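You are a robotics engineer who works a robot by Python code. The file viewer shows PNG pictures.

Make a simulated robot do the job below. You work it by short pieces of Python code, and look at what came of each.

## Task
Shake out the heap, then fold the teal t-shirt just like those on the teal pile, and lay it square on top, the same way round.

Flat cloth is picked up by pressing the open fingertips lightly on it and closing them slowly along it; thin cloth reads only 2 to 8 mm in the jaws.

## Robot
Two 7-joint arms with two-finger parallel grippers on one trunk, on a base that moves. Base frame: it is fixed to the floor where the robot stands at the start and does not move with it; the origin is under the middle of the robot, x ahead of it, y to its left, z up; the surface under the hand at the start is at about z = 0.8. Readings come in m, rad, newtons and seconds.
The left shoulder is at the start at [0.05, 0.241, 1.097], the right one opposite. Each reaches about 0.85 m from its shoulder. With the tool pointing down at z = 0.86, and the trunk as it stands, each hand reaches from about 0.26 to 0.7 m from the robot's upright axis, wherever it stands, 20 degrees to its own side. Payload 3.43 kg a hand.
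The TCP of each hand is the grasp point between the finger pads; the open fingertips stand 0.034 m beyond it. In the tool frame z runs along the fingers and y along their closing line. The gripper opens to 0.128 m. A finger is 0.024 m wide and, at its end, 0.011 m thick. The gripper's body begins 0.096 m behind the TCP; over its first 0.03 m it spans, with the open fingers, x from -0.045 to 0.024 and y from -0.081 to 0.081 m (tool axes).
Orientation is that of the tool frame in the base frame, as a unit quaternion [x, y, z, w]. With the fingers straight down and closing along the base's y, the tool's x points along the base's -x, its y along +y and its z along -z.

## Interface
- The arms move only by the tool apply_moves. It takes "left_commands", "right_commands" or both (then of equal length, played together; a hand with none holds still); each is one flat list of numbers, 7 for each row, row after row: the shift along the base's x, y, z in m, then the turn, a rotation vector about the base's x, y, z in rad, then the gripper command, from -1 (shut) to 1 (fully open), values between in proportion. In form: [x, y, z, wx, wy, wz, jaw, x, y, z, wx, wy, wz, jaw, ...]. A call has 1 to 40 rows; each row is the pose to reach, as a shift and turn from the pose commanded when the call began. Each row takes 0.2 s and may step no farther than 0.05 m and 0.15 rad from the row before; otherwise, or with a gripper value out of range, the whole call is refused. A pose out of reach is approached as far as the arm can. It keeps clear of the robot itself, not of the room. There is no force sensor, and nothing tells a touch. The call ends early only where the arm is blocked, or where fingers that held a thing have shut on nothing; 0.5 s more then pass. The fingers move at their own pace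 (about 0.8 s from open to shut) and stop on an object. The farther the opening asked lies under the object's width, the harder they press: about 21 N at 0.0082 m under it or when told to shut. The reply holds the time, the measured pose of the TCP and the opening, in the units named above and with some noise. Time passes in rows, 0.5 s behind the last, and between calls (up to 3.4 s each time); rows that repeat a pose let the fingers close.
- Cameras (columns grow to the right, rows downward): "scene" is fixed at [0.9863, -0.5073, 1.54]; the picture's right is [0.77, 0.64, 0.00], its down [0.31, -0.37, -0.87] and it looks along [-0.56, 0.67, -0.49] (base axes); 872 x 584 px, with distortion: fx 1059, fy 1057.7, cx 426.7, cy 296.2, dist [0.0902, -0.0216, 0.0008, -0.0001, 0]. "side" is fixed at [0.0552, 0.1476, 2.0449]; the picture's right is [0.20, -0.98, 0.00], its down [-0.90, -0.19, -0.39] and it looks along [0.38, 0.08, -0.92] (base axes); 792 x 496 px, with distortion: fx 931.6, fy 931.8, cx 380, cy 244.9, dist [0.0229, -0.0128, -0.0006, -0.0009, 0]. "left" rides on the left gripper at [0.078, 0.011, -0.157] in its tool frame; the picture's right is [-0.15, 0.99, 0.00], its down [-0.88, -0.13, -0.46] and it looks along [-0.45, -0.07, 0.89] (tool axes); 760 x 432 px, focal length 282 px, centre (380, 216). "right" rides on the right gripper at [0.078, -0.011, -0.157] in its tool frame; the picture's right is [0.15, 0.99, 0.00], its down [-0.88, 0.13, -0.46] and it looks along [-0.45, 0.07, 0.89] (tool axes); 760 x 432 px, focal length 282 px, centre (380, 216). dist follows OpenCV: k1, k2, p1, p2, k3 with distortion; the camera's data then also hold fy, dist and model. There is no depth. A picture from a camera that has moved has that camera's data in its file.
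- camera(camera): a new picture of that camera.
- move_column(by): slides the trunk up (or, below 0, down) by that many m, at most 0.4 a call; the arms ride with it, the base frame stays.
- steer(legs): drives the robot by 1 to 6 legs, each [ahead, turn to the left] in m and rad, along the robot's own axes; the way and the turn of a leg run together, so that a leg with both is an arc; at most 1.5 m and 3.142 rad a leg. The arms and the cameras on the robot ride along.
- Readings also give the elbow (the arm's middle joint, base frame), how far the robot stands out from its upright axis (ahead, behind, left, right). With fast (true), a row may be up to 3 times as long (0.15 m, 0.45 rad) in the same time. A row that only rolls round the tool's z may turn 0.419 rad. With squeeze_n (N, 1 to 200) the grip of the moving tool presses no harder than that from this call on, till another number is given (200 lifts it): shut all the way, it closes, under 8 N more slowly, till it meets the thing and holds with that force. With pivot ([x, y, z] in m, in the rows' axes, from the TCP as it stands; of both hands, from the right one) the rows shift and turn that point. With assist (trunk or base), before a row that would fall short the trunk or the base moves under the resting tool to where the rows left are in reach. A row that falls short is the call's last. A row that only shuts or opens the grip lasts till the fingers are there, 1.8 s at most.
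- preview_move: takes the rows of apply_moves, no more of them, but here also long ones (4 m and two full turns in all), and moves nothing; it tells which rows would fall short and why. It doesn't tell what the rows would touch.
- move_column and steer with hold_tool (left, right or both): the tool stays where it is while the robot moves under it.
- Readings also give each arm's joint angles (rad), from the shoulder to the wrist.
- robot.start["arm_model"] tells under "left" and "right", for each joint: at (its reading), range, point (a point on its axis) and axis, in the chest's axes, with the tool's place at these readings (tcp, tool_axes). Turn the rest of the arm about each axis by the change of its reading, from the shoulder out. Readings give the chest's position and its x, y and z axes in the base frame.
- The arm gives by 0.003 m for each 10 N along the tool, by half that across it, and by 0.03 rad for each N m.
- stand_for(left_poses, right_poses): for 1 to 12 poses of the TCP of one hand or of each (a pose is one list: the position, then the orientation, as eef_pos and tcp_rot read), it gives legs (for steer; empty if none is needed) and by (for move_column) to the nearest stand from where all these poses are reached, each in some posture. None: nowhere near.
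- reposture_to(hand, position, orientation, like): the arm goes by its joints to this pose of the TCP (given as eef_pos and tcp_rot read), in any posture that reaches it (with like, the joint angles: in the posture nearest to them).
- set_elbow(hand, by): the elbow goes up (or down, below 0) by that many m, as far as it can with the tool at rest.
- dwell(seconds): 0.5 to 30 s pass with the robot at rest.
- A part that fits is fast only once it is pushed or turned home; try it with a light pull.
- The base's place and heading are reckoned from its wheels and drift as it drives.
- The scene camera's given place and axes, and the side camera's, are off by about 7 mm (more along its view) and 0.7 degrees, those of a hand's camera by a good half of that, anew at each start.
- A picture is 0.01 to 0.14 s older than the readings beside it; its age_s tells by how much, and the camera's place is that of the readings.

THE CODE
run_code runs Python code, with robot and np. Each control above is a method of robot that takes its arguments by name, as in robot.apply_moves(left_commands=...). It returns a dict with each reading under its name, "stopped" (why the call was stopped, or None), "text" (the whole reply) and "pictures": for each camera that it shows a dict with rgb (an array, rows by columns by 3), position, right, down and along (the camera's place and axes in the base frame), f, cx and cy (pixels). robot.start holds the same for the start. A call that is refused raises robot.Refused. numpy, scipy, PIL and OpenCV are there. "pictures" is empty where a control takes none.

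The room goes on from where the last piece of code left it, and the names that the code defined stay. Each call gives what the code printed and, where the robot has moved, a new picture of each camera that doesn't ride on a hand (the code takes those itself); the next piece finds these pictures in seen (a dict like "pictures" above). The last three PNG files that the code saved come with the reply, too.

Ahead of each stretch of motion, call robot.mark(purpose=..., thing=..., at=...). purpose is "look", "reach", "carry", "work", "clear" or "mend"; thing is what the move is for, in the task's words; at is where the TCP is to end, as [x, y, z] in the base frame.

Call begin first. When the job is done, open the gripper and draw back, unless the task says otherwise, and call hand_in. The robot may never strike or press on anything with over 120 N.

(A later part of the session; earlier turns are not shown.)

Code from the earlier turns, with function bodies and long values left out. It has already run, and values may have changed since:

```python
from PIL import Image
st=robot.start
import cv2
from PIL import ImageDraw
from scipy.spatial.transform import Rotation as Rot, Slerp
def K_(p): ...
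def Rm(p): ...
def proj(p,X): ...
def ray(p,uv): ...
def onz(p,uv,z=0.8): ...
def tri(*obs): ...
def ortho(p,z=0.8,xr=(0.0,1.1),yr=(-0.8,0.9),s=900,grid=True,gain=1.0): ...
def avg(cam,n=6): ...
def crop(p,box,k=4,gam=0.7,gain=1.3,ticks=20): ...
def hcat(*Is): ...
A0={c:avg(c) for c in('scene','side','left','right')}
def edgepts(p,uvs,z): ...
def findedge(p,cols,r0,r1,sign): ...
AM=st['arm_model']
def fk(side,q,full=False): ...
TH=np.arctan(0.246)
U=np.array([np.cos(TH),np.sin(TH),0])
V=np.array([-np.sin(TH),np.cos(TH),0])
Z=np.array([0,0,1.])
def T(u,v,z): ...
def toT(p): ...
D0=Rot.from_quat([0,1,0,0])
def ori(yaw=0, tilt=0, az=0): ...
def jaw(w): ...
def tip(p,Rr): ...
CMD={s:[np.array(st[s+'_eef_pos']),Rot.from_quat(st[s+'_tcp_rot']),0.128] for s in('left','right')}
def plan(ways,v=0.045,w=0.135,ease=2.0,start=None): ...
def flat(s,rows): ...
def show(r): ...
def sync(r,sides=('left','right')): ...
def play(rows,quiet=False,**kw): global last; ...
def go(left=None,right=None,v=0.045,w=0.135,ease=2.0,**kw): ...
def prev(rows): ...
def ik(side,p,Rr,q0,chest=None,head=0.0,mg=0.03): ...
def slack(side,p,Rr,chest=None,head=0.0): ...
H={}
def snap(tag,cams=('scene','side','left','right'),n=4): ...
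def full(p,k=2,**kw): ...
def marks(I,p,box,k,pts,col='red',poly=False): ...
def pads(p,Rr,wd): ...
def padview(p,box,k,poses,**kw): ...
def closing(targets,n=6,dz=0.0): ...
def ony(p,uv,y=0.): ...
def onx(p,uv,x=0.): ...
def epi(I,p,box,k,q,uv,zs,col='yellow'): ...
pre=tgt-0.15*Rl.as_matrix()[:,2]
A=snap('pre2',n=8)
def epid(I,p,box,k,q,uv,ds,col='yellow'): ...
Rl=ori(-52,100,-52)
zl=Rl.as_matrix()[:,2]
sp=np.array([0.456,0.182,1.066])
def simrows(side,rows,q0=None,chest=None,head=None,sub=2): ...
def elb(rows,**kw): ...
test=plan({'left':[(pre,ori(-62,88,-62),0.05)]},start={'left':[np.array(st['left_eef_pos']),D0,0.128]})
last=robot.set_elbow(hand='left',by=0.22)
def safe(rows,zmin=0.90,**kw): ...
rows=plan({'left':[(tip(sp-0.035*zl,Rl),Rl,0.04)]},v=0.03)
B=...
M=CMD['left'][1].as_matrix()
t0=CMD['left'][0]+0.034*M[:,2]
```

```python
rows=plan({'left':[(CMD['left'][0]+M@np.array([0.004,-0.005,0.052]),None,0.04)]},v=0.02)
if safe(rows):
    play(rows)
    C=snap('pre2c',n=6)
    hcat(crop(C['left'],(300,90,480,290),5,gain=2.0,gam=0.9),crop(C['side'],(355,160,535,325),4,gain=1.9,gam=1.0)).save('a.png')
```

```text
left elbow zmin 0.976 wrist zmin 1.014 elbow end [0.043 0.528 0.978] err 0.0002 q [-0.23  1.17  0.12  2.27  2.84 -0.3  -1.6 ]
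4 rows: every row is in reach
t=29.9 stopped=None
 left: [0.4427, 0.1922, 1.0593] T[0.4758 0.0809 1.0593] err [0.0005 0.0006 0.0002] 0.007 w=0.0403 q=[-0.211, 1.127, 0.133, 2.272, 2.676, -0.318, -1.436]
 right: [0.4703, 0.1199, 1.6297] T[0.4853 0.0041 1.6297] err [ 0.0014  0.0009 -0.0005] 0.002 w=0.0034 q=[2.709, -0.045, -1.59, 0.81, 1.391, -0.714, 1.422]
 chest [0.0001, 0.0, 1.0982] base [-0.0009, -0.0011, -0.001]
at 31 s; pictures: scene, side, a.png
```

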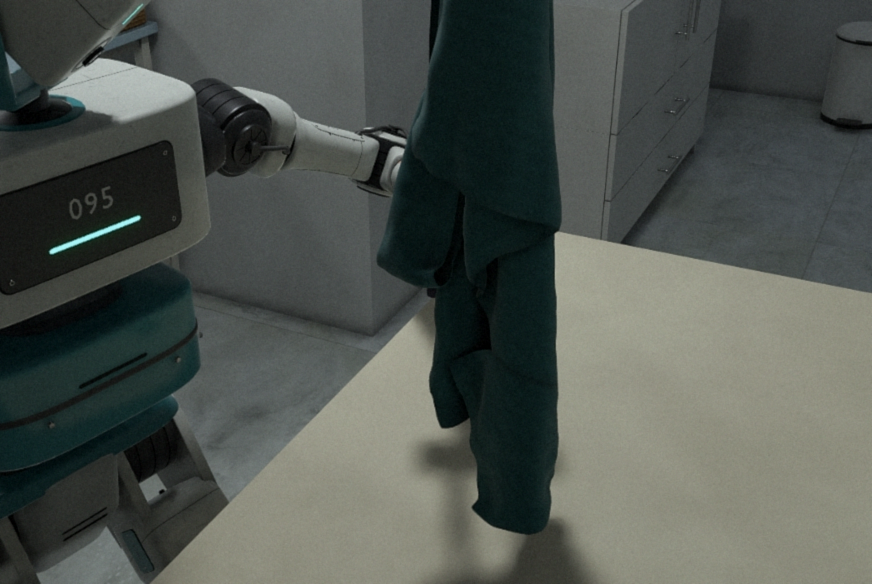

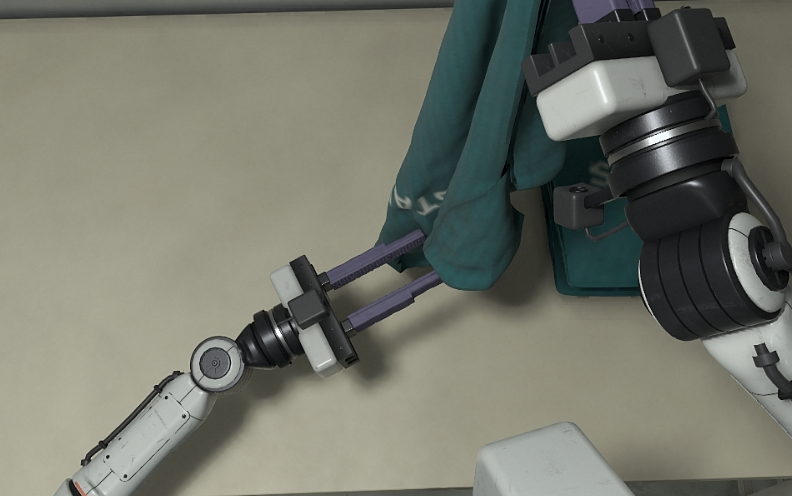

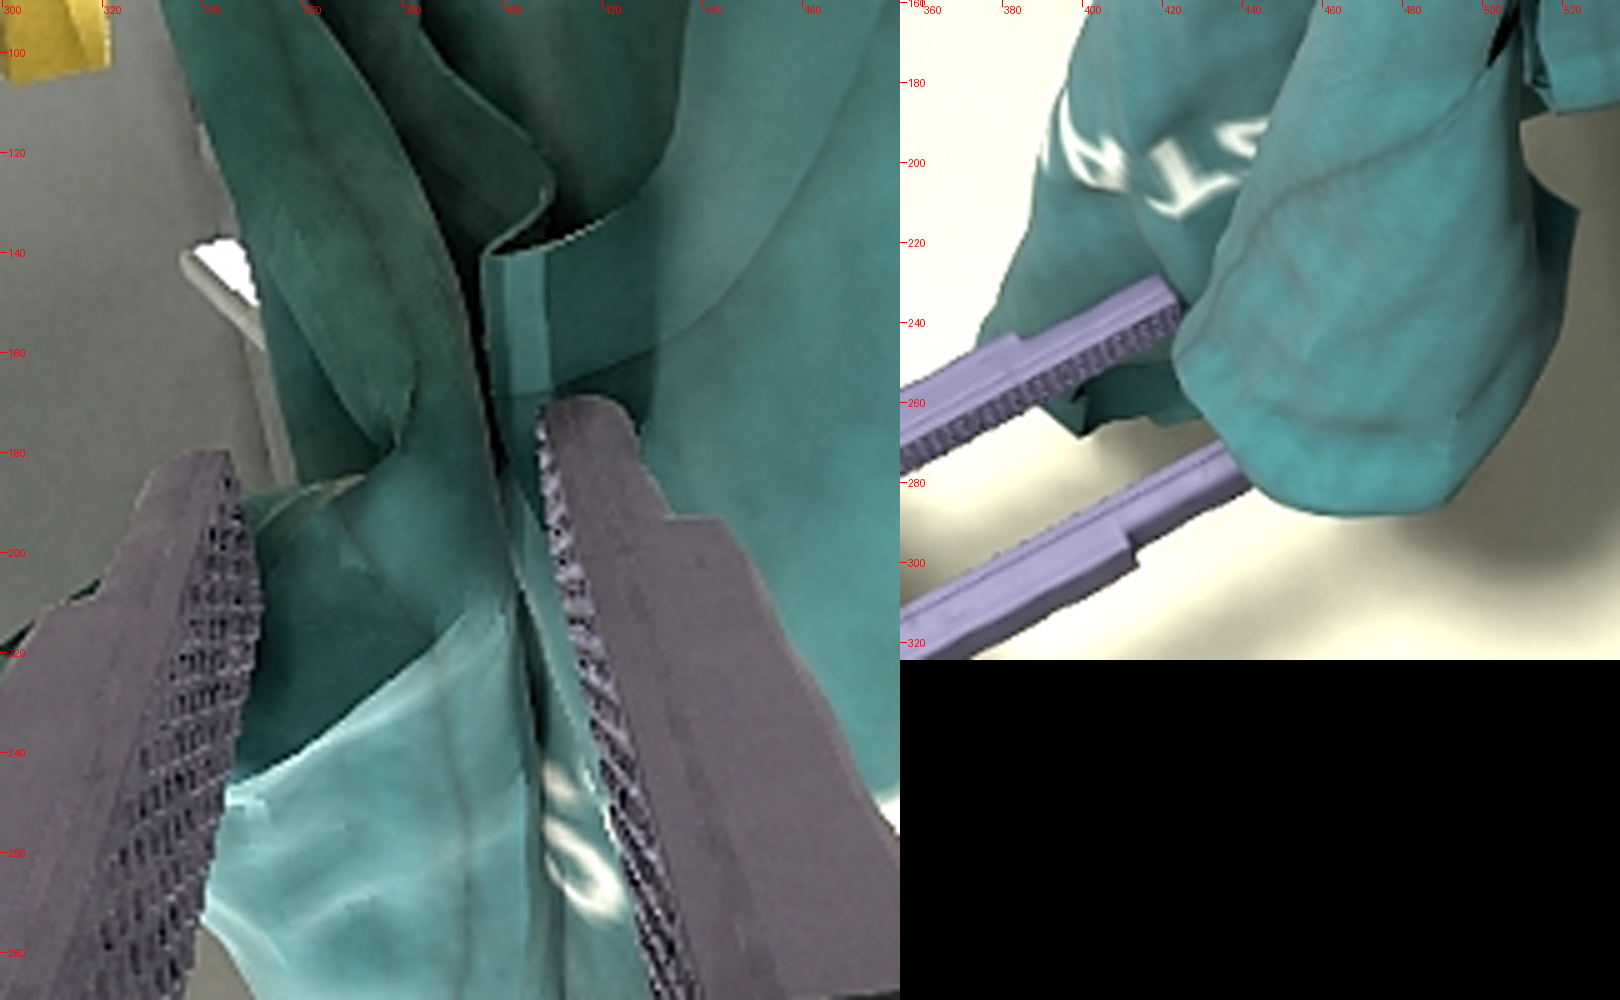

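```python
M=CMD['left'][1].as_matrix(); t0=CMD['left'][0]+0.034*M[:,2]
for z in (1.052,1.054,1.057,1.06): print(z,np.round(M.T@(onz(C['left'],(364,191),z)-t0),4))
print(np.round(M.T@(tri((C['left'],(388,218)),(C['side'],(425,250)))[0]-t0),4))
p0=CMD['left'][0]
rows={'left':[[p0+M@np.array([0,-0.002,0.006]),Rl,0.03],[p0+M@np.array([0,-0.003,0.011]),Rl,0.015],[p0+M@np.array([0,-0.003,0.014]),Rl,0.0],[p0+M@np.array([0,-0.003,0.014]),Rl,0.0]]}
play(rows)
C=snap('g2',n=6)
hcat(crop(C['left'],(300,90,480,290),5,gain=2.0,gam=0.9),crop(C['side'],(355,160,535,325),4,gain=1.9,gam=1.0)).save('a.png')
```

```text
1.052 [ 0.0102 -0.0078 -0.017 ]
1.054 [ 0.0088 -0.0082 -0.0134]
1.057 [ 0.0067 -0.0088 -0.008 ]
1.06 [ 0.0046 -0.0095 -0.0027]
[-0.0151  0.0053 -0.0112]
t=33.8 stopped=None
 left: [0.4495, 0.18, 1.0614] T[0.4795 0.0674 1.0614] err [ 0.0012  0.0011 -0.0001] 0.007 w=0.0038 q=[-0.098, 1.126, 0.026, 2.274, 2.59, -0.272, -1.356]
 right: [0.4704, 0.1199, 1.6297] T[0.4854 0.0041 1.6297] err [ 0.0015  0.0009 -0.0005] 0.002 w=0.0034 q=[2.709, -0.049, -1.587, 0.799, 1.396, -0.714, 1.414]
 chest [0.0001, -0.0, 1.0971] base [-0.0009, -0.0011, -0.001]
at 34 s; pictures: scene, side, a.png
```

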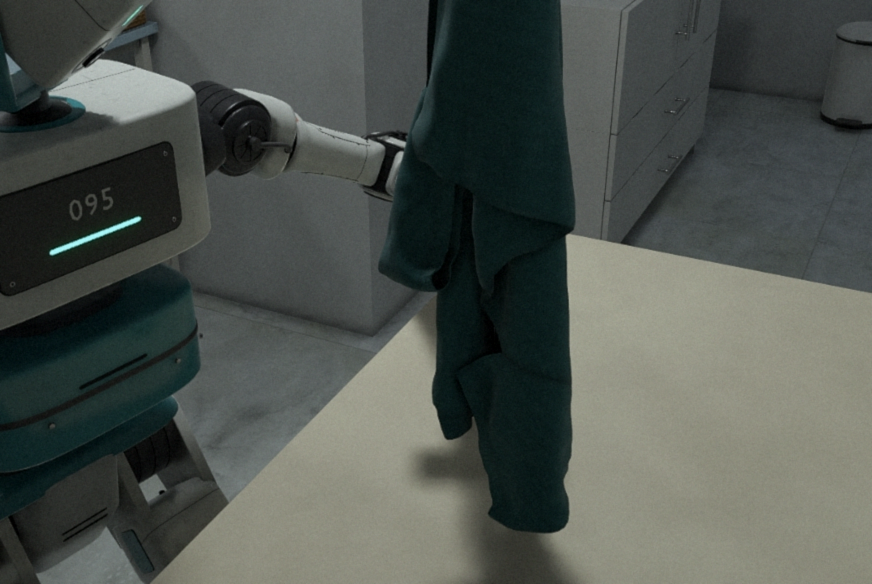

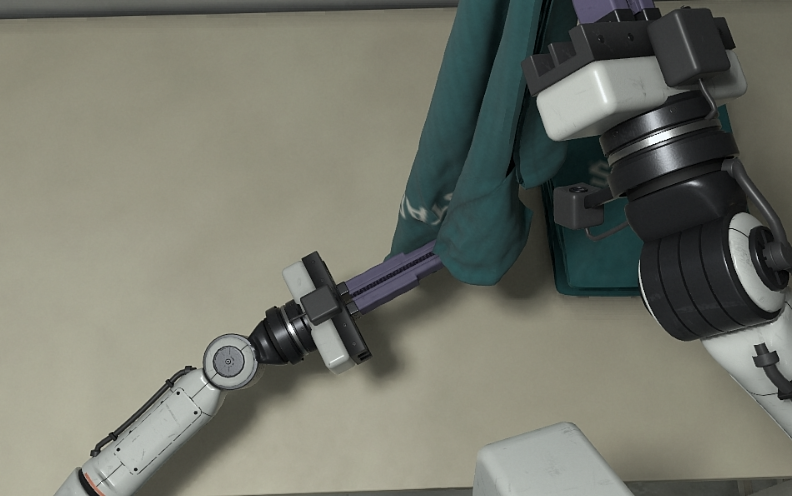

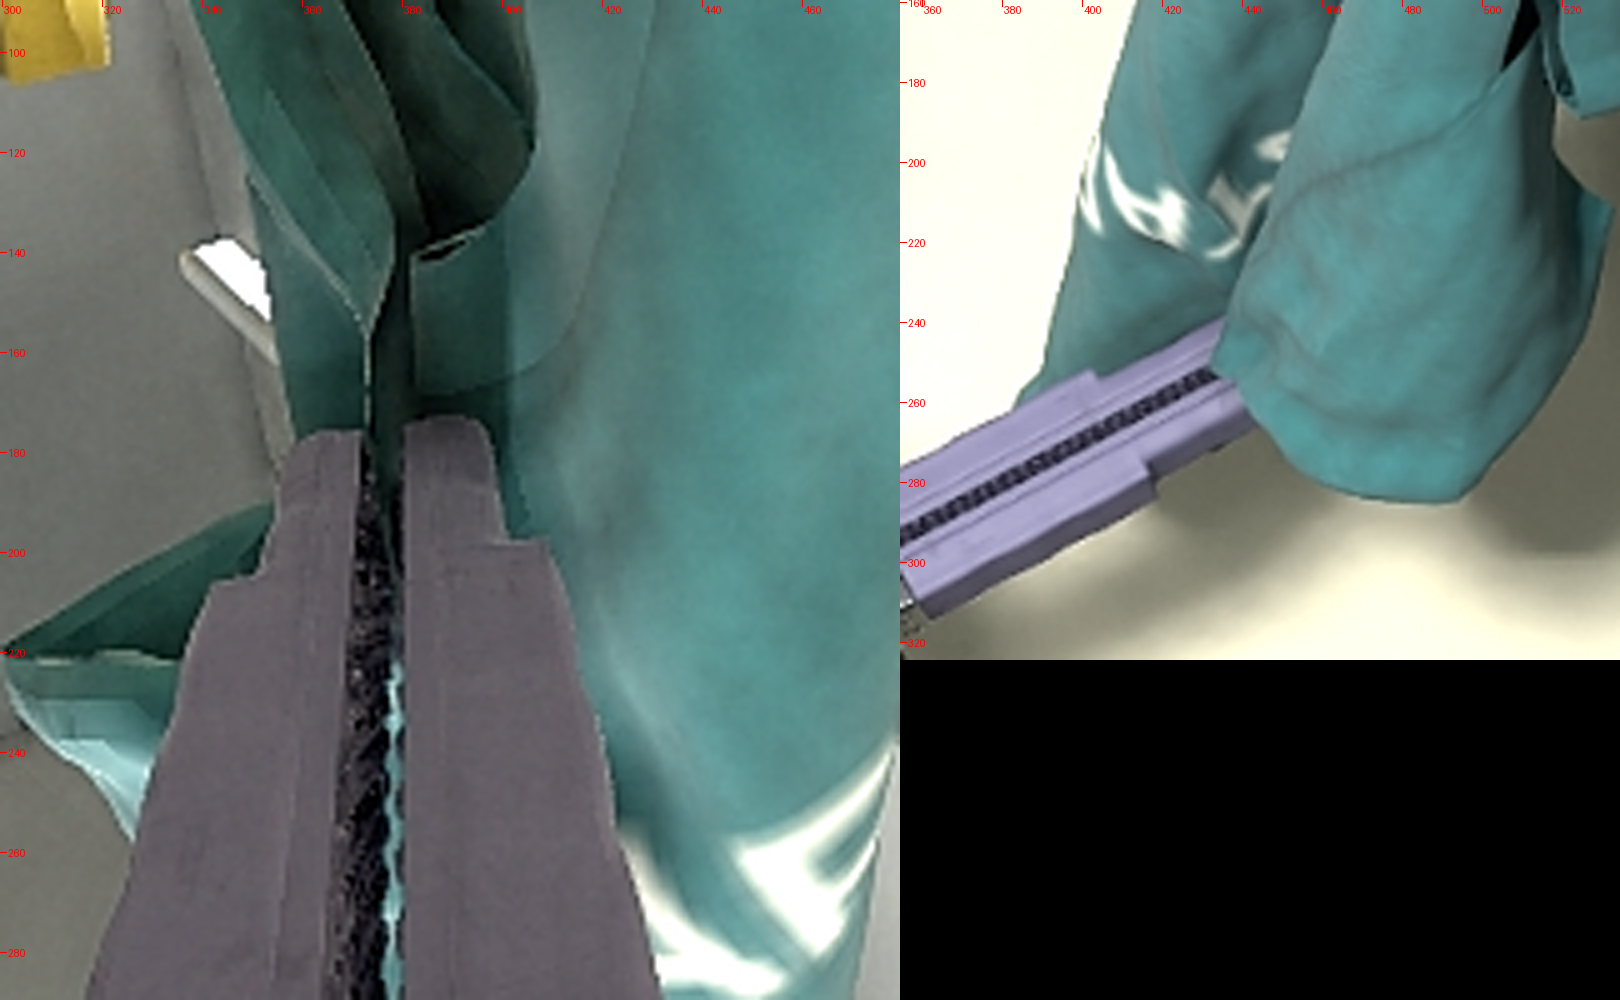

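```python
print('R knee inner',tri((A0['right'],(355,23)),(A0['left'],(201,62))))
print('R knee outer',tri((A0['right'],(318,19)),(A0['left'],(165,66))))
print('L knee inner',tri((A0['right'],(412,34)),(A0['left'],(245,42))))
print('head',onz(A0['side'],(570,424),1.42),onz(A0['side'],(478,450),1.42))
def orthoT(p,z=0.8,ur=(0.2,1.05),vr=(-0.5,0.75),s=1200,gain=1.5,gam=0.9,step=0.05):
    us=np.arange(ur[1],ur[0],-1/s); vs=np.arange(vr[1],vr[0],-1/s)
    Uu,Vv=np.meshgrid(us,vs,indexing='ij'); X=Uu[...,None]*U+Vv[...,None]*V+z*Z
    uv=proj(p,X).astype(np.float32)
    im=cv2.remap(np.asarray(p['rgb'],np.float32),uv[...,0],uv[...,1],cv2.INTER_CUBIC)
    I=Image.fromarray((np.clip(im/255*gain,0,1)**gam*255).astype(np.uint8)); d=ImageDraw.Draw(I,'RGBA')
    if step:
        for x in np.arange(np.ceil(ur[0]/step)*step,ur[1],step):
            d.line([(0,(ur[1]-x)*s),(I.width,(ur[1]-x)*s)],fill=(255,120,0,45)); d.text((2,(ur[1]-x)*s+1),f'u{x:.2f}',fill=(255,0,0,255))
        for y in np.arange(np.ceil(vr[0]/step)*step,vr[1],step):
            d.line([((vr[1]-y)*s,0),((vr[1]-y)*s,I.height)],fill=(255,120,0,45)); d.text(((vr[1]-y)*s+2,2),f'{y:.2f}',fill=(255,0,0,255))
    return I
orthoT(H['g1']['side'],0.865,(0.48,0.92),(-0.46,-0.08),2200,gain=2,step=0.02).save('a.png')
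for nm,uv in (('far left',(535,86)),('far right',(714,72)),('collar L',(571,68)),('collar R',(666,60)),('near L',(569,285)),('near R',(763,272))): print(nm,toT(onz(H['g1']['side'],uv,0.865)))
```

```text
R knee inner (array([ 0.18727668, -0.08115529,  0.38777676]), [0.5, 0.5])
R knee outer (array([ 0.18857429, -0.18195579,  0.39746073]), [1.9, 1.9])
L knee inner (array([0.17925655, 0.07881433, 0.43041219]), [6.0, 6.2])
head [0.21120732 0.04933226 1.42      ] [0.18148615 0.1071014  1.42      ]
far left [ 0.8326 -0.127   0.865 ]
far right [ 0.8464 -0.395   0.865 ]
collar L [ 0.8618 -0.1837  0.865 ]
collar R [ 0.8702 -0.3272  0.865 ]
near L [ 0.5181 -0.141   0.865 ]
near R [ 0.5271 -0.4053  0.865 ]
at 34 s; pictures: a.png
```

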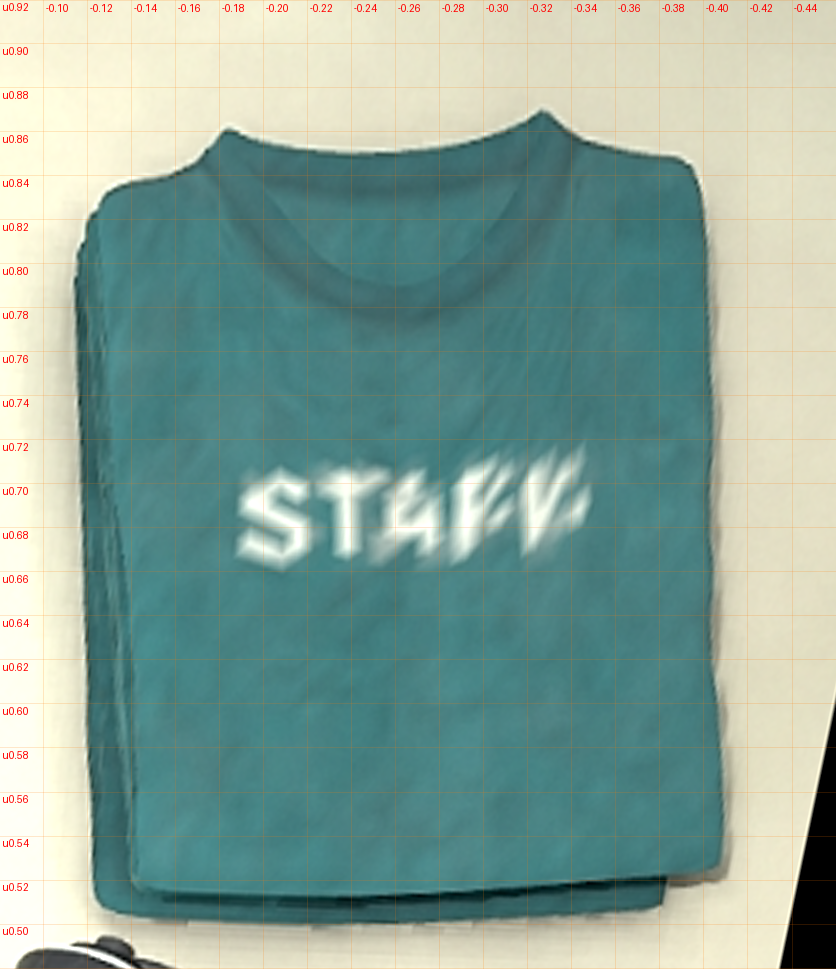

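```python
def tipof(s): return CMD[s][0]+0.034*CMD[s][1].as_matrix()[:,2]
tL,tR=tipof('left'),tipof('right'); print(toT(tL),toT(tR),np.linalg.norm(tL-tR))
AZ=np.degrees(TH)
RL1=ori(AZ-90,78,AZ-10); RR1=ori(AZ+90,80,AZ+30)
eL,eR=T(0.46,0.50,1.48),T(0.46,-0.07,1.48)
sl={'left':Slerp([0,1],Rot.concatenate([CMD['left'][1],RL1])),'right':Slerp([0,1],Rot.concatenate([CMD['right'][1],RR1]))}
d0=(tL-tR)/np.linalg.norm(tL-tR); d1=V; rv=np.cross(d0,d1); rv=rv/np.linalg.norm(rv)*np.arccos(d0@d1)
wl,wr=[],[]
for f in np.linspace(0,1,7)[1:]:
    m=(tL+tR)/2*(1-f)+(eL+eR)/2*f; m[2]=(tL+tR)[2]/2+((eL+eR)[2]/2-(tL+tR)[2]/2)*f**1.6
    d=Rot.from_rotvec(rv*f).apply(d0); Lg=0.555 if f<1 else 0.57
    wl.append((tip(m+d*Lg/2,sl['left'](f)),sl['left'](f),0)); wr.append((tip(m-d*Lg/2,sl['right'](f)),sl['right'](f),0))
rows=plan({'left':wl,'right':wr},v=0.04)
if safe(rows):
    robot.mark(purpose='work',thing='spread the t-shirt between both hands to shake it out',at=[float(x) for x in wl[-1][0]])
    play(rows)
    A=snap('spread')
    hcat(full(A['left'],1,gain=1.3),full(A['right'],1,gain=1.3)).save('a.png')
```

```text
[0.4918 0.036  1.0674] [0.5153 0.0127 1.639 ] 0.5724953931728574
left elbow zmin 0.975 wrist zmin 1.032 elbow end [0.098 0.51  1.245] err 0.0003 q [-0.39  2.04  2.19  1.01  1.17 -1.9  -1.58]
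right elbow zmin 1.333 wrist zmin 1.527 elbow end [ 0.208 -0.364  1.334] err 0.0003 q [ 2.54  0.47 -1.37  1.39  1.79 -0.98 -0.49]
18 rows: every row is in reach
t=38.4 stopped=None
 left: [0.295, 0.5937, 1.4866] T[0.4283 0.506  1.4866] err [ 0.0009  0.0005 -0.0005] 0.003 w=0.0038 q=[-0.257, 2.011, 1.95, 1.005, 1.302, -1.834, -1.555]
 right: [0.4403, 0.0195, 1.4859] T[ 0.4322 -0.0862  1.4859] err [ 0.0011  0.0008 -0.    ] 0.004 w=0.0034 q=[2.531, 0.464, -1.361, 1.388, 1.778, -0.993, -0.489]
 chest [0.0001, -0.0, 1.0975] base [-0.0009, -0.0011, -0.001]
at 39 s; pictures: scene, side, a.png
```

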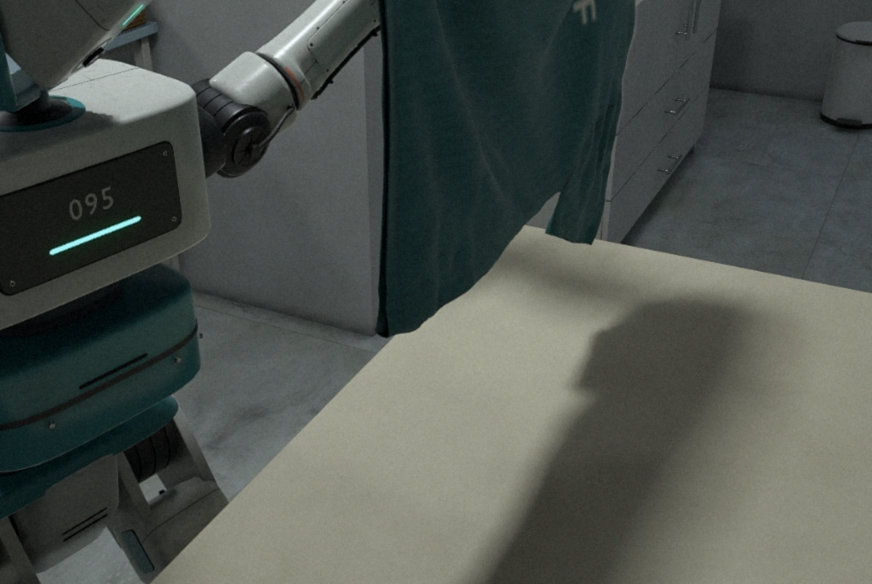

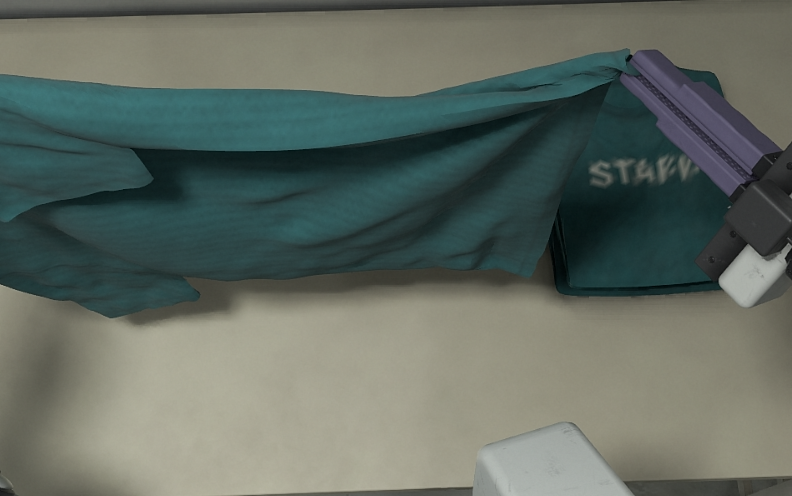

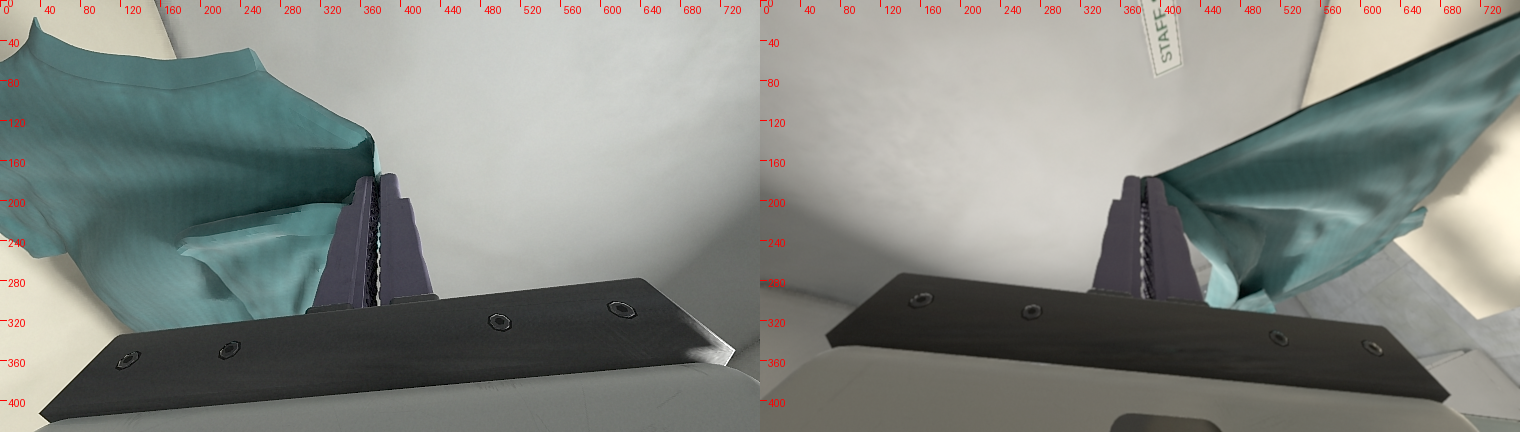

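```python
A=snap('spread',n=6)
full(A['side'],2,gain=1.7,gam=0.9).save('a.png')
hcat(crop(A['scene'],(360,0,660,350),3,gain=3.0,gam=0.8),crop(A['left'],(0,0,440,340),2,gain=1.6,gam=0.9)).save('b.png')
print('hem low',[ (toT(X),e) for X,e in [tri((A['side'],(532,277)),(A['scene'],(388,336)))]])
print('armpit low',[ (toT(X),e) for X,e in [tri((A['side'],(183,277)),(A['scene'],(560,191)))]])
print('sleeve under',[ (toT(X),e) for X,e in [tri((A['side'],(199,296)),(A['scene'],(546,234)))]])
print('sleeve top',[ (toT(X),e) for X,e in [tri((A['side'],(113,317)),(A['scene'],(591,244)))]])
def onu(p,uv,u):
    d=ray(p,uv); return toT(p['position']+d*(u-p['position']@U)/(d@U))
for uv in ((0,74),(200,88),(400,97),(500,76),(626,50),(300,150)): print(uv,onu(A['side'],uv,0.465))
for uv in ((252,48),(36,18),(265,72),(372,135)): print('L',uv,onu(A['left'],uv,0.465))
print(proj(A['side'],tipof('right')))
```

```text
hem low [(array([ 0.4621, -0.0501,  1.0677]), [6.8, 8.9])]
armpit low [(array([0.4807, 0.3427, 1.0523]), [4.3, 4.4])]
sleeve under [(array([0.4731, 0.3321, 1.0019]), [2.1, 2.1])]
sleeve top [(array([0.4832, 0.4569, 0.9318]), [9.1, 9.0])]
(0, 74) [0.465  0.3834 1.4851]
(200, 88) [0.465  0.248  1.4597]
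(400, 97) [0.465  0.101  1.4389]
(500, 76) [0.465  0.0282 1.4633]
(626, 50) [ 0.465  -0.0576  1.4911]
(300, 150) [0.465  0.1827 1.3614]
L (252, 48) [0.465  0.5889 1.4011]
L (36, 18) [0.465  0.6037 1.2477]
L (265, 72) [0.465  0.5761 1.4061]
L (372, 135) [0.465  0.5408 1.4733]
[640.39547957  64.3778005 ]
at 40 s; pictures: a.png, b.png
```

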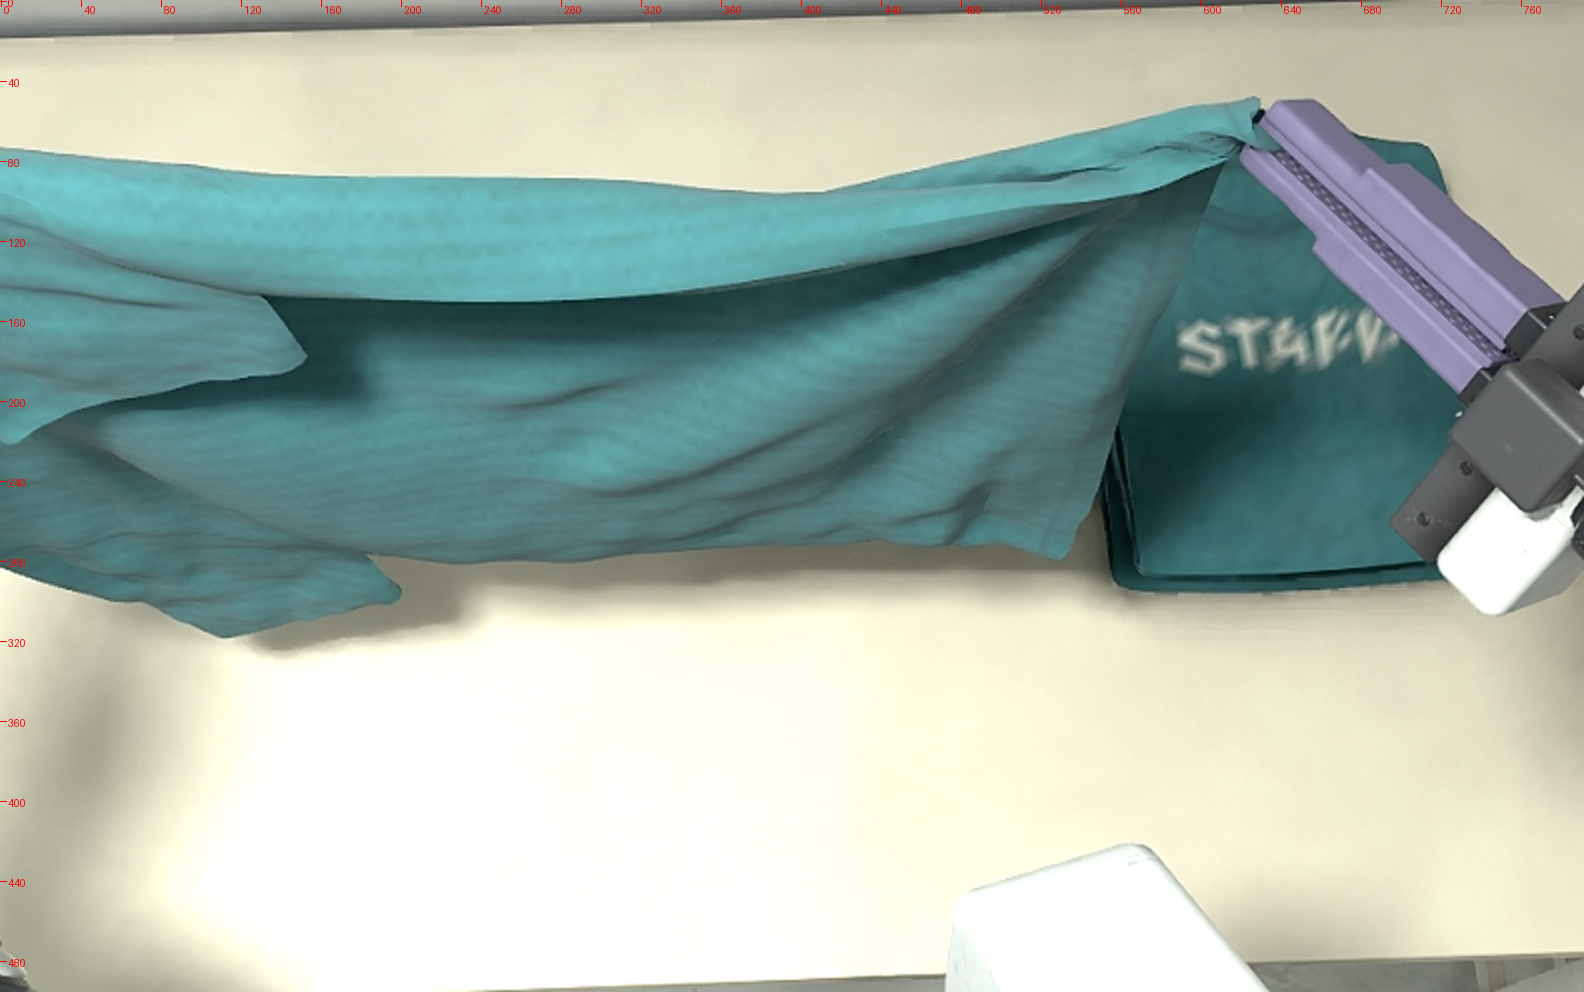

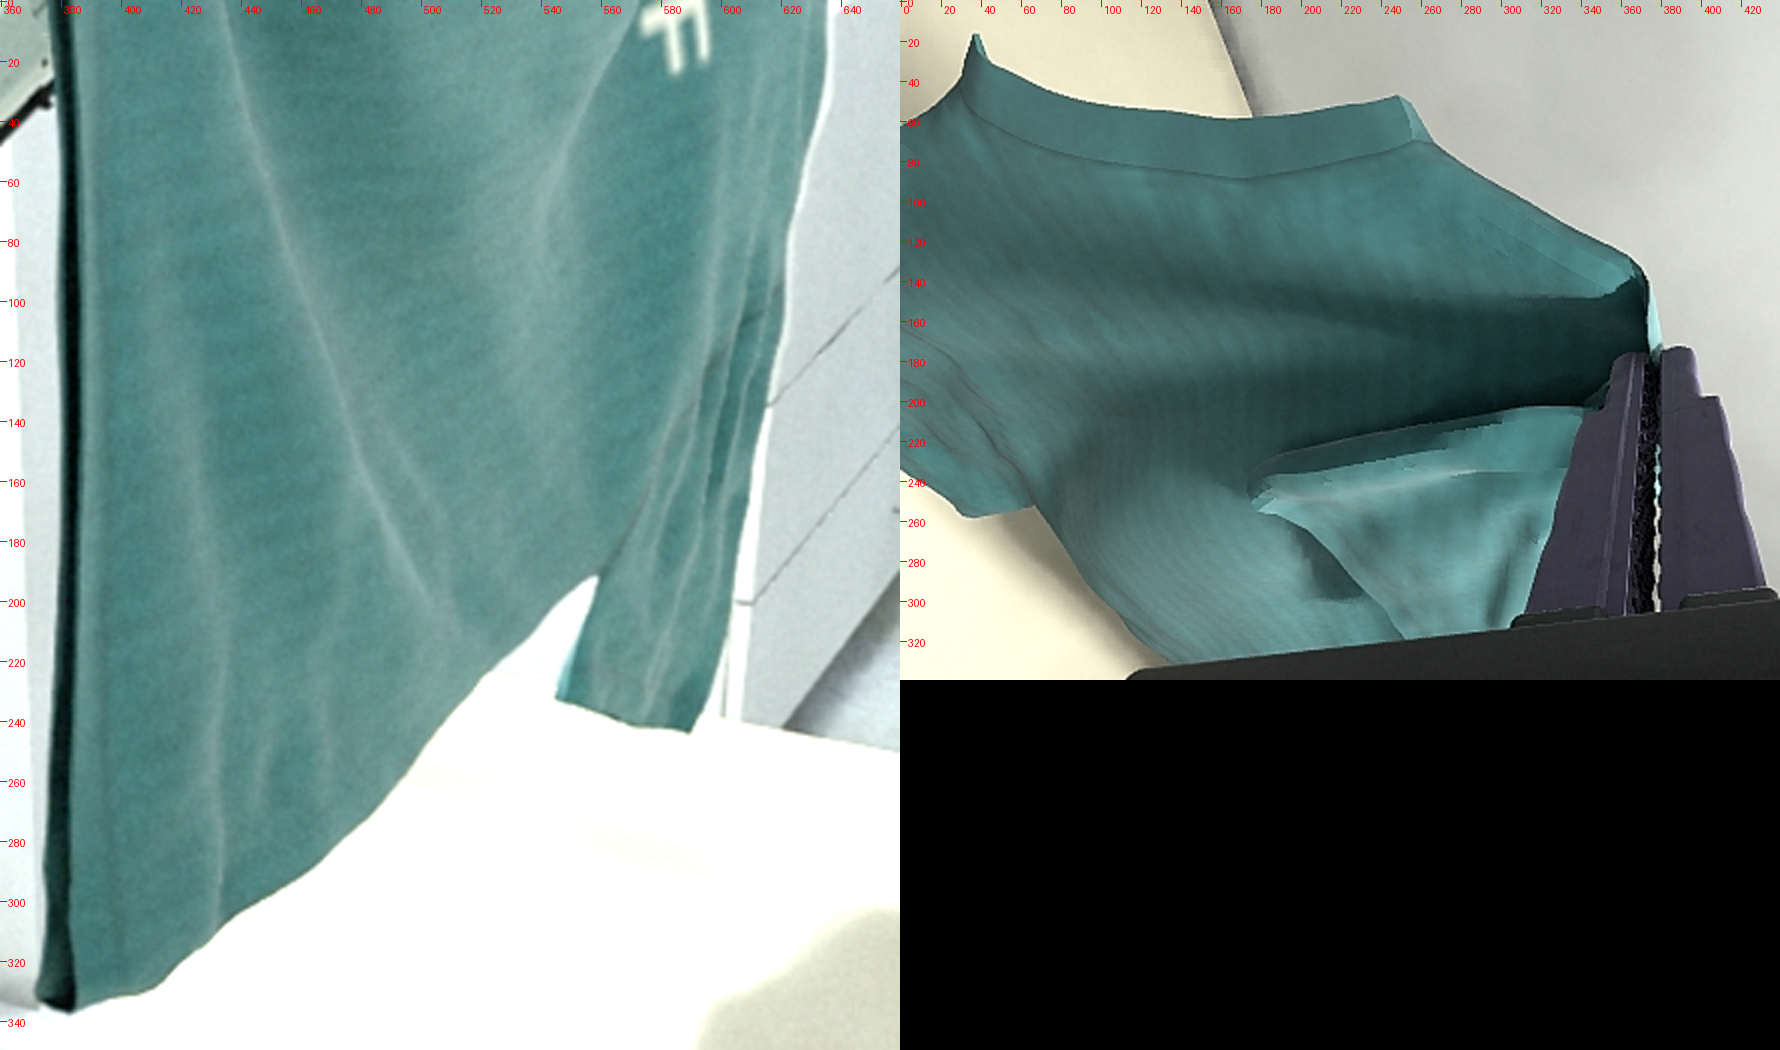

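```python
rows={'left':[],'right':[]}
seq=[(0.015,0.025,0.5),(0.03,0.05,1)]+[(-0.025,-0.06,1)]*2+[(0.03,0.05,1)]*2+[(-0.025,-0.06,1)]*2+[(0.03,0.05,1)]*2+[(-0.025,-0.06,1)]*2+[(-0.02,-0.04,1),(-0.02,-0.03,1)]
for s,sg in(('left',1),('right',-1)):
    p0,R0,_=CMD[s]
    rows[s]=[[p0+U*a+Z*b+V*sg*0.006*c,R0,0] for a,b,c in seq]
if safe(rows):
    robot.mark(purpose='work',thing='shake out the t-shirt',at=[float(x) for x in rows['left'][-1][0]])
    play(rows,fast=True)
    A=snap('shake',n=3)
    hcat(full(A['left'],1,gain=1.3),full(A['right'],1,gain=1.3)).save('a.png')
```

```text
left elbow zmin 1.179 wrist zmin 1.476 elbow end [0.075 0.529 1.211] err 0.0003 q [-0.28  1.89  2.    1.17  1.33 -1.89 -1.51]
right elbow zmin 1.313 wrist zmin 1.467 elbow end [ 0.2   -0.393  1.323] err 0.0003 q [ 2.54  0.57 -1.39  1.58  1.75 -0.95 -0.38]
14 rows: every row is in reach
t=47.2 stopped=None
 left: [0.2742, 0.5946, 1.4567] T[0.4083 0.5119 1.4567] err [ 0.001   0.0004 -0.0004] 0.004 w=0.0034 q=[-0.241, 1.888, 1.937, 1.176, 1.356, -1.869, -1.504]
 right: [0.4229, 0.009, 1.4556] T[ 0.4128 -0.0923  1.4556] err [ 0.0016  0.0009 -0.0003] 0.004 w=0.0034 q=[2.541, 0.567, -1.393, 1.578, 1.752, -0.953, -0.386]
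 chest [0.0001, 0.0001, 1.0972] base [-0.0009, -0.0011, -0.001]
at 48 s; pictures: scene, side, a.png
```

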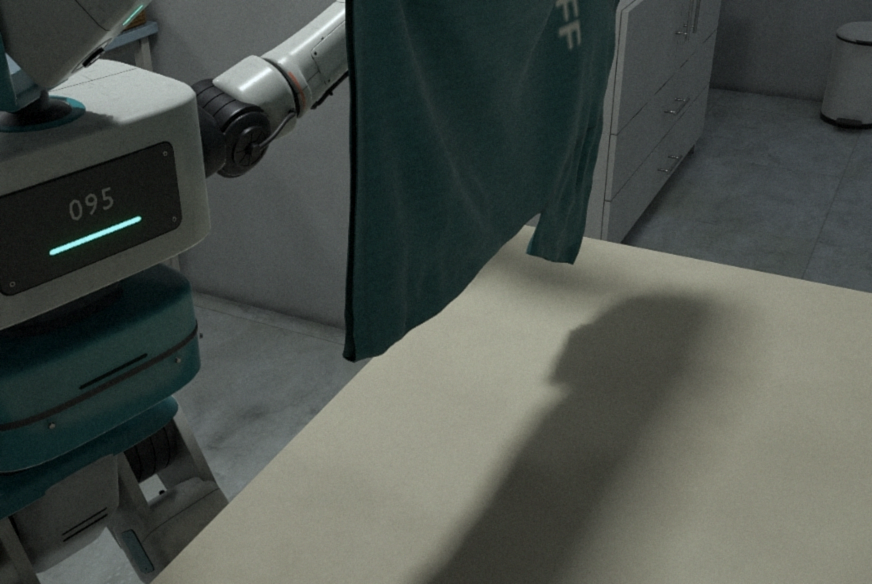

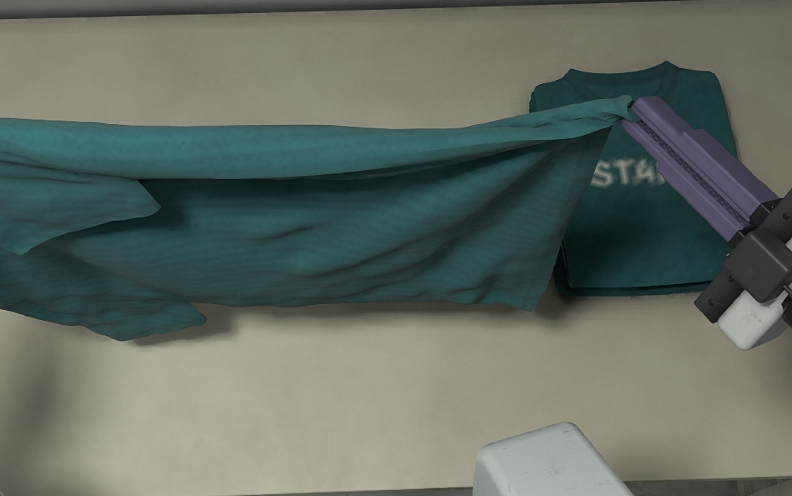

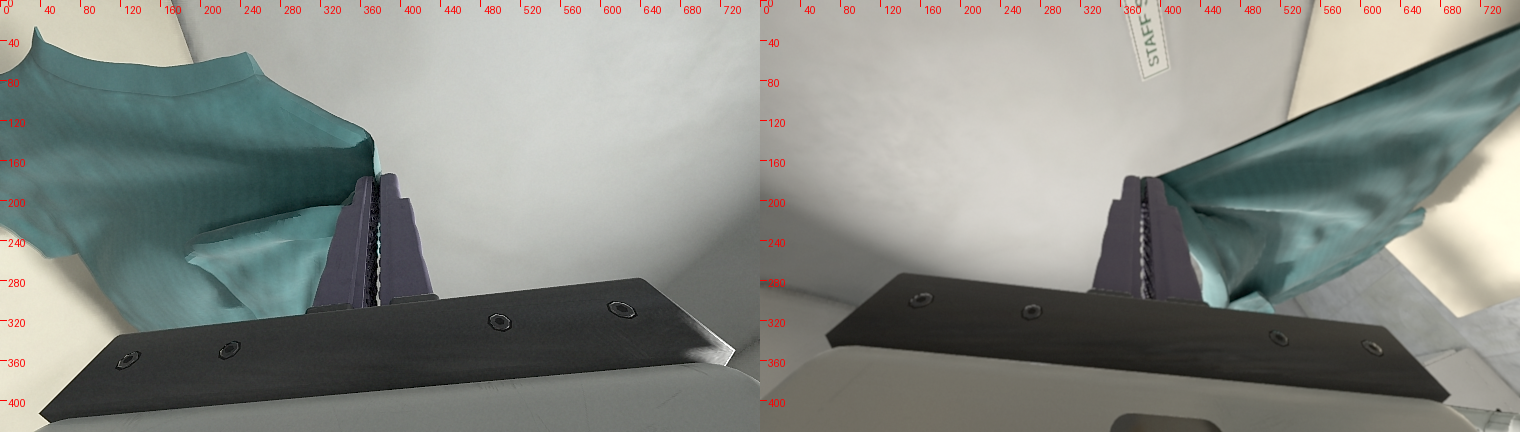

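```python
I=crop(H['shake']['side'],(330,460,792,496),3,gain=2.5); J=crop(H['g1']['side'],(620,465,792,496),8,gain=2.5)
O=Image.new('RGB',(1400,380)); O.paste(I,(0,0)); O.paste(J,(0,120)); O.save('a.png')
print(toT(onz(A0['side'],(700,492),0.0)),toT(onz(A0['side'],(700,492),0.4)),toT(onz(A0['side'],(740,488),0.0)))
def basepred(d,a):
    h=last['robot x, y, heading'][2]; b=np.array(last['robot x, y, heading'][:2]+[0])
    nb=b+(Rot.from_euler('z',h).apply([np.sin(a)/a*d,(1-np.cos(a))/a*d,0]) if abs(a)>1e-6 else Rot.from_euler('z',h).apply([d,0,0]))
    Rz=Rot.from_euler('z',a); S={s:[nb+Rz.apply(CMD[s][0]-b),Rz*CMD[s][1],CMD[s][2]] for s in CMD}
    return S,nb+[0,0,last['chest position'][2]],h+a
S,ch,hd=basepred(0.06,0.17); print(toT(ch),np.degrees(hd)-AZ,{s:toT(S[s][0]) for s in S})
def W(u,v,z,Rr,w=0): return (tip(T(u,v,z),Rr),Rr,w)
def OL(t,a=0,y=0): return ori(AZ-90+y,t,AZ+a)
def OR(t,a=0,y=0): return ori(AZ+90+y,t,AZ+a)
def layways(uf=0.82):
    wl=[W(0.24,0.515,1.39,OL(58,-5,10)),W(0.225,0.51,1.30,OL(45,-5,10)),W(0.39,0.53,1.22,OL(40,0)),W(0.62,0.53,1.005,OL(35,10)),W(uf,0.53,0.845,OL(40,15))]
    wr=[W(0.41,-0.04,1.39,OR(65,35,10)),W(0.40,-0.045,1.30,OR(55,30,10)),W(0.43,-0.05,1.22,OR(45,20)),W(0.63,-0.05,1.005,OR(38,10)),W(uf+0.01,-0.05,0.845,OR(42,10))]
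    return {'left':wl,'right':wr}
rows=plan(layways(),v=0.035,start=S)
for s in rows:
    o=simrows(s,rows[s],chest=ch,head=hd)
    for a in o[::3]+[o[-1]]: print(s,'elbow',toT(a[1]),'wrist',toT(a[2]),'%.4f'%a[3],np.round(a[0],2))
```

```text
[ 0.3527 -0.5643  0.    ] [ 0.3011 -0.4284  0.4   ] [ 0.358 -0.651  0.   ]
[ 0.0581 -0.0102  1.0972] -4.137352789299543 {'left': array([0.3738, 0.5641, 1.4571]), 'right': array([ 0.4798, -0.0311,  1.4559])}
left elbow [0.163  0.511  1.2167] wrist [0.1277 0.5616 1.511 ] 0.0003 [-0.2   1.91  1.94  1.16  1.35 -1.93 -1.5 ]
left elbow [0.0515 0.4951 1.2352] wrist [0.0413 0.5419 1.532 ] 0.0002 [ 0.68  2.09  0.82  1.08  1.85 -1.99 -1.45]
left elbow [-0.0421  0.4518  1.2307] wrist [0.0202 0.5298 1.5143] 0.0002 [ 1.03  2.39  0.03  1.2   2.32 -1.99 -1.57]
left elbow [-0.0426  0.4686  1.1961] wrist [0.085  0.5271 1.4619] 0.0003 [ 1.17  2.32 -0.18  1.5   2.25 -1.91 -1.59]
left elbow [0.0031 0.4912 1.2048] wrist [0.19   0.5308 1.437 ] 0.0003 [ 1.03  2.19 -0.21  1.57  2.12 -1.72 -1.62]
left elbow [0.0443 0.5082 1.2007] wrist [0.2819 0.5251 1.3843] 0.0003 [ 0.91  2.07 -0.27  1.65  1.98 -1.53 -1.57]
left elbow [0.0896 0.5212 1.1893] wrist [0.362  0.5159 1.3166] 0.0003 [ 0.73  1.94 -0.29  1.7   1.82 -1.35 -1.49]
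left elbow [0.1483 0.527  1.1734] wrist [0.4386 0.5063 1.249 ] 0.0003 [ 0.25  1.81  0.01  1.63  1.65 -1.21 -1.42]
left elbow [0.2162 0.5023 1.208 ] wrist [0.5155 0.4982 1.1791] 0.0003 [-0.42  1.99  0.28  1.45  1.75 -0.84 -1.4 ]
left elbow [0.3027 0.4633 1.1925] wrist [0.5901 0.4909 1.1085] 0.0003 [-0.94  2.18  0.47  1.14  1.93 -0.6  -1.47]
left elbow [0.3665 0.3989 1.1904] wrist [0.6251 0.4781 1.059 ] 0.0271 [-1.1   2.48  0.11  0.95  2.71 -0.33 -1.85]
left elbow [0.3665 0.3989 1.1904] wrist [0.6251 0.4781 1.059 ] 0.0271 [-1.1   2.48  0.11  0.95  2.71 -0.33 -1.85]
right elbow [ 0.2254 -0.4163  1.3254] wrist [ 0.2917 -0.1811  1.5005] 0.0002 [ 2.56  0.57 -1.38  1.59  1.77 -0.98 -0.39]
right elbow [ 0.1986 -0.4252  1.3331] wrist [ 0.236  -0.1865  1.5119] 0.0002 [ 2.65  0.61 -1.35  1.64  1.89 -1.17 -0.38]
right elbow [ 0.1861 -0.4305  1.3346] wrist [ 0.2067 -0.1688  1.4811] 0.0002 [ 2.7   0.64 -1.36  1.8   1.98 -1.33 -0.32]
right elbow [ 0.1932 -0.4231  1.3369] wrist [ 0.2178 -0.1397  1.434 ] 0.0002 [ 2.69  0.61 -1.43  1.94  1.99 -1.37 -0.19]
right elbow [ 0.2047 -0.4092  1.3411] wrist [ 0.2418 -0.121   1.4184] 0.0003 [ 2.66  0.55 -1.5   1.93  1.98 -1.38 -0.13]
right elbow [ 0.2311 -0.3999  1.333 ] wrist [ 0.286  -0.1068  1.3708] 0.0002 [ 2.57  0.51 -1.6   1.98  1.87 -1.32 -0.08]
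right elbow [ 0.2747 -0.3833  1.3116] wrist [ 0.3586 -0.0947  1.3056] 0.0003 [ 2.42  0.44 -1.75  1.95  1.69 -1.2  -0.09]
right elbow [ 0.3206 -0.3567  1.2792] wrist [ 0.4386 -0.083   1.2399] 0.0003 [ 2.25  0.34 -1.89  1.79  1.54 -1.1  -0.14]
right elbow [ 0.3587 -0.3298  1.2347] wrist [ 0.5121 -0.0792  1.1712] 0.0003 [ 2.06  0.24 -1.98  1.56  1.42 -0.97 -0.21]
right elbow [ 0.3887 -0.294   1.1748] wrist [ 0.5869 -0.0802  1.1016] 0.0003 [ 1.85  0.12 -2.03  1.2   1.38 -0.82 -0.37]
right elbow [ 0.4006 -0.2361  1.1032] wrist [ 0.6519 -0.0814  1.0457] 0.0002 [ 1.62 -0.07 -1.99  0.66  1.49 -0.72 -0.71]
right elbow [ 0.4006 -0.2361  1.1032] wrist [ 0.6519 -0.0814  1.0457] 0.0002 [ 1.62 -0.07 -1.99  0.66  1.49 -0.72 -0.71]
at 48 s; pictures: a.png
```

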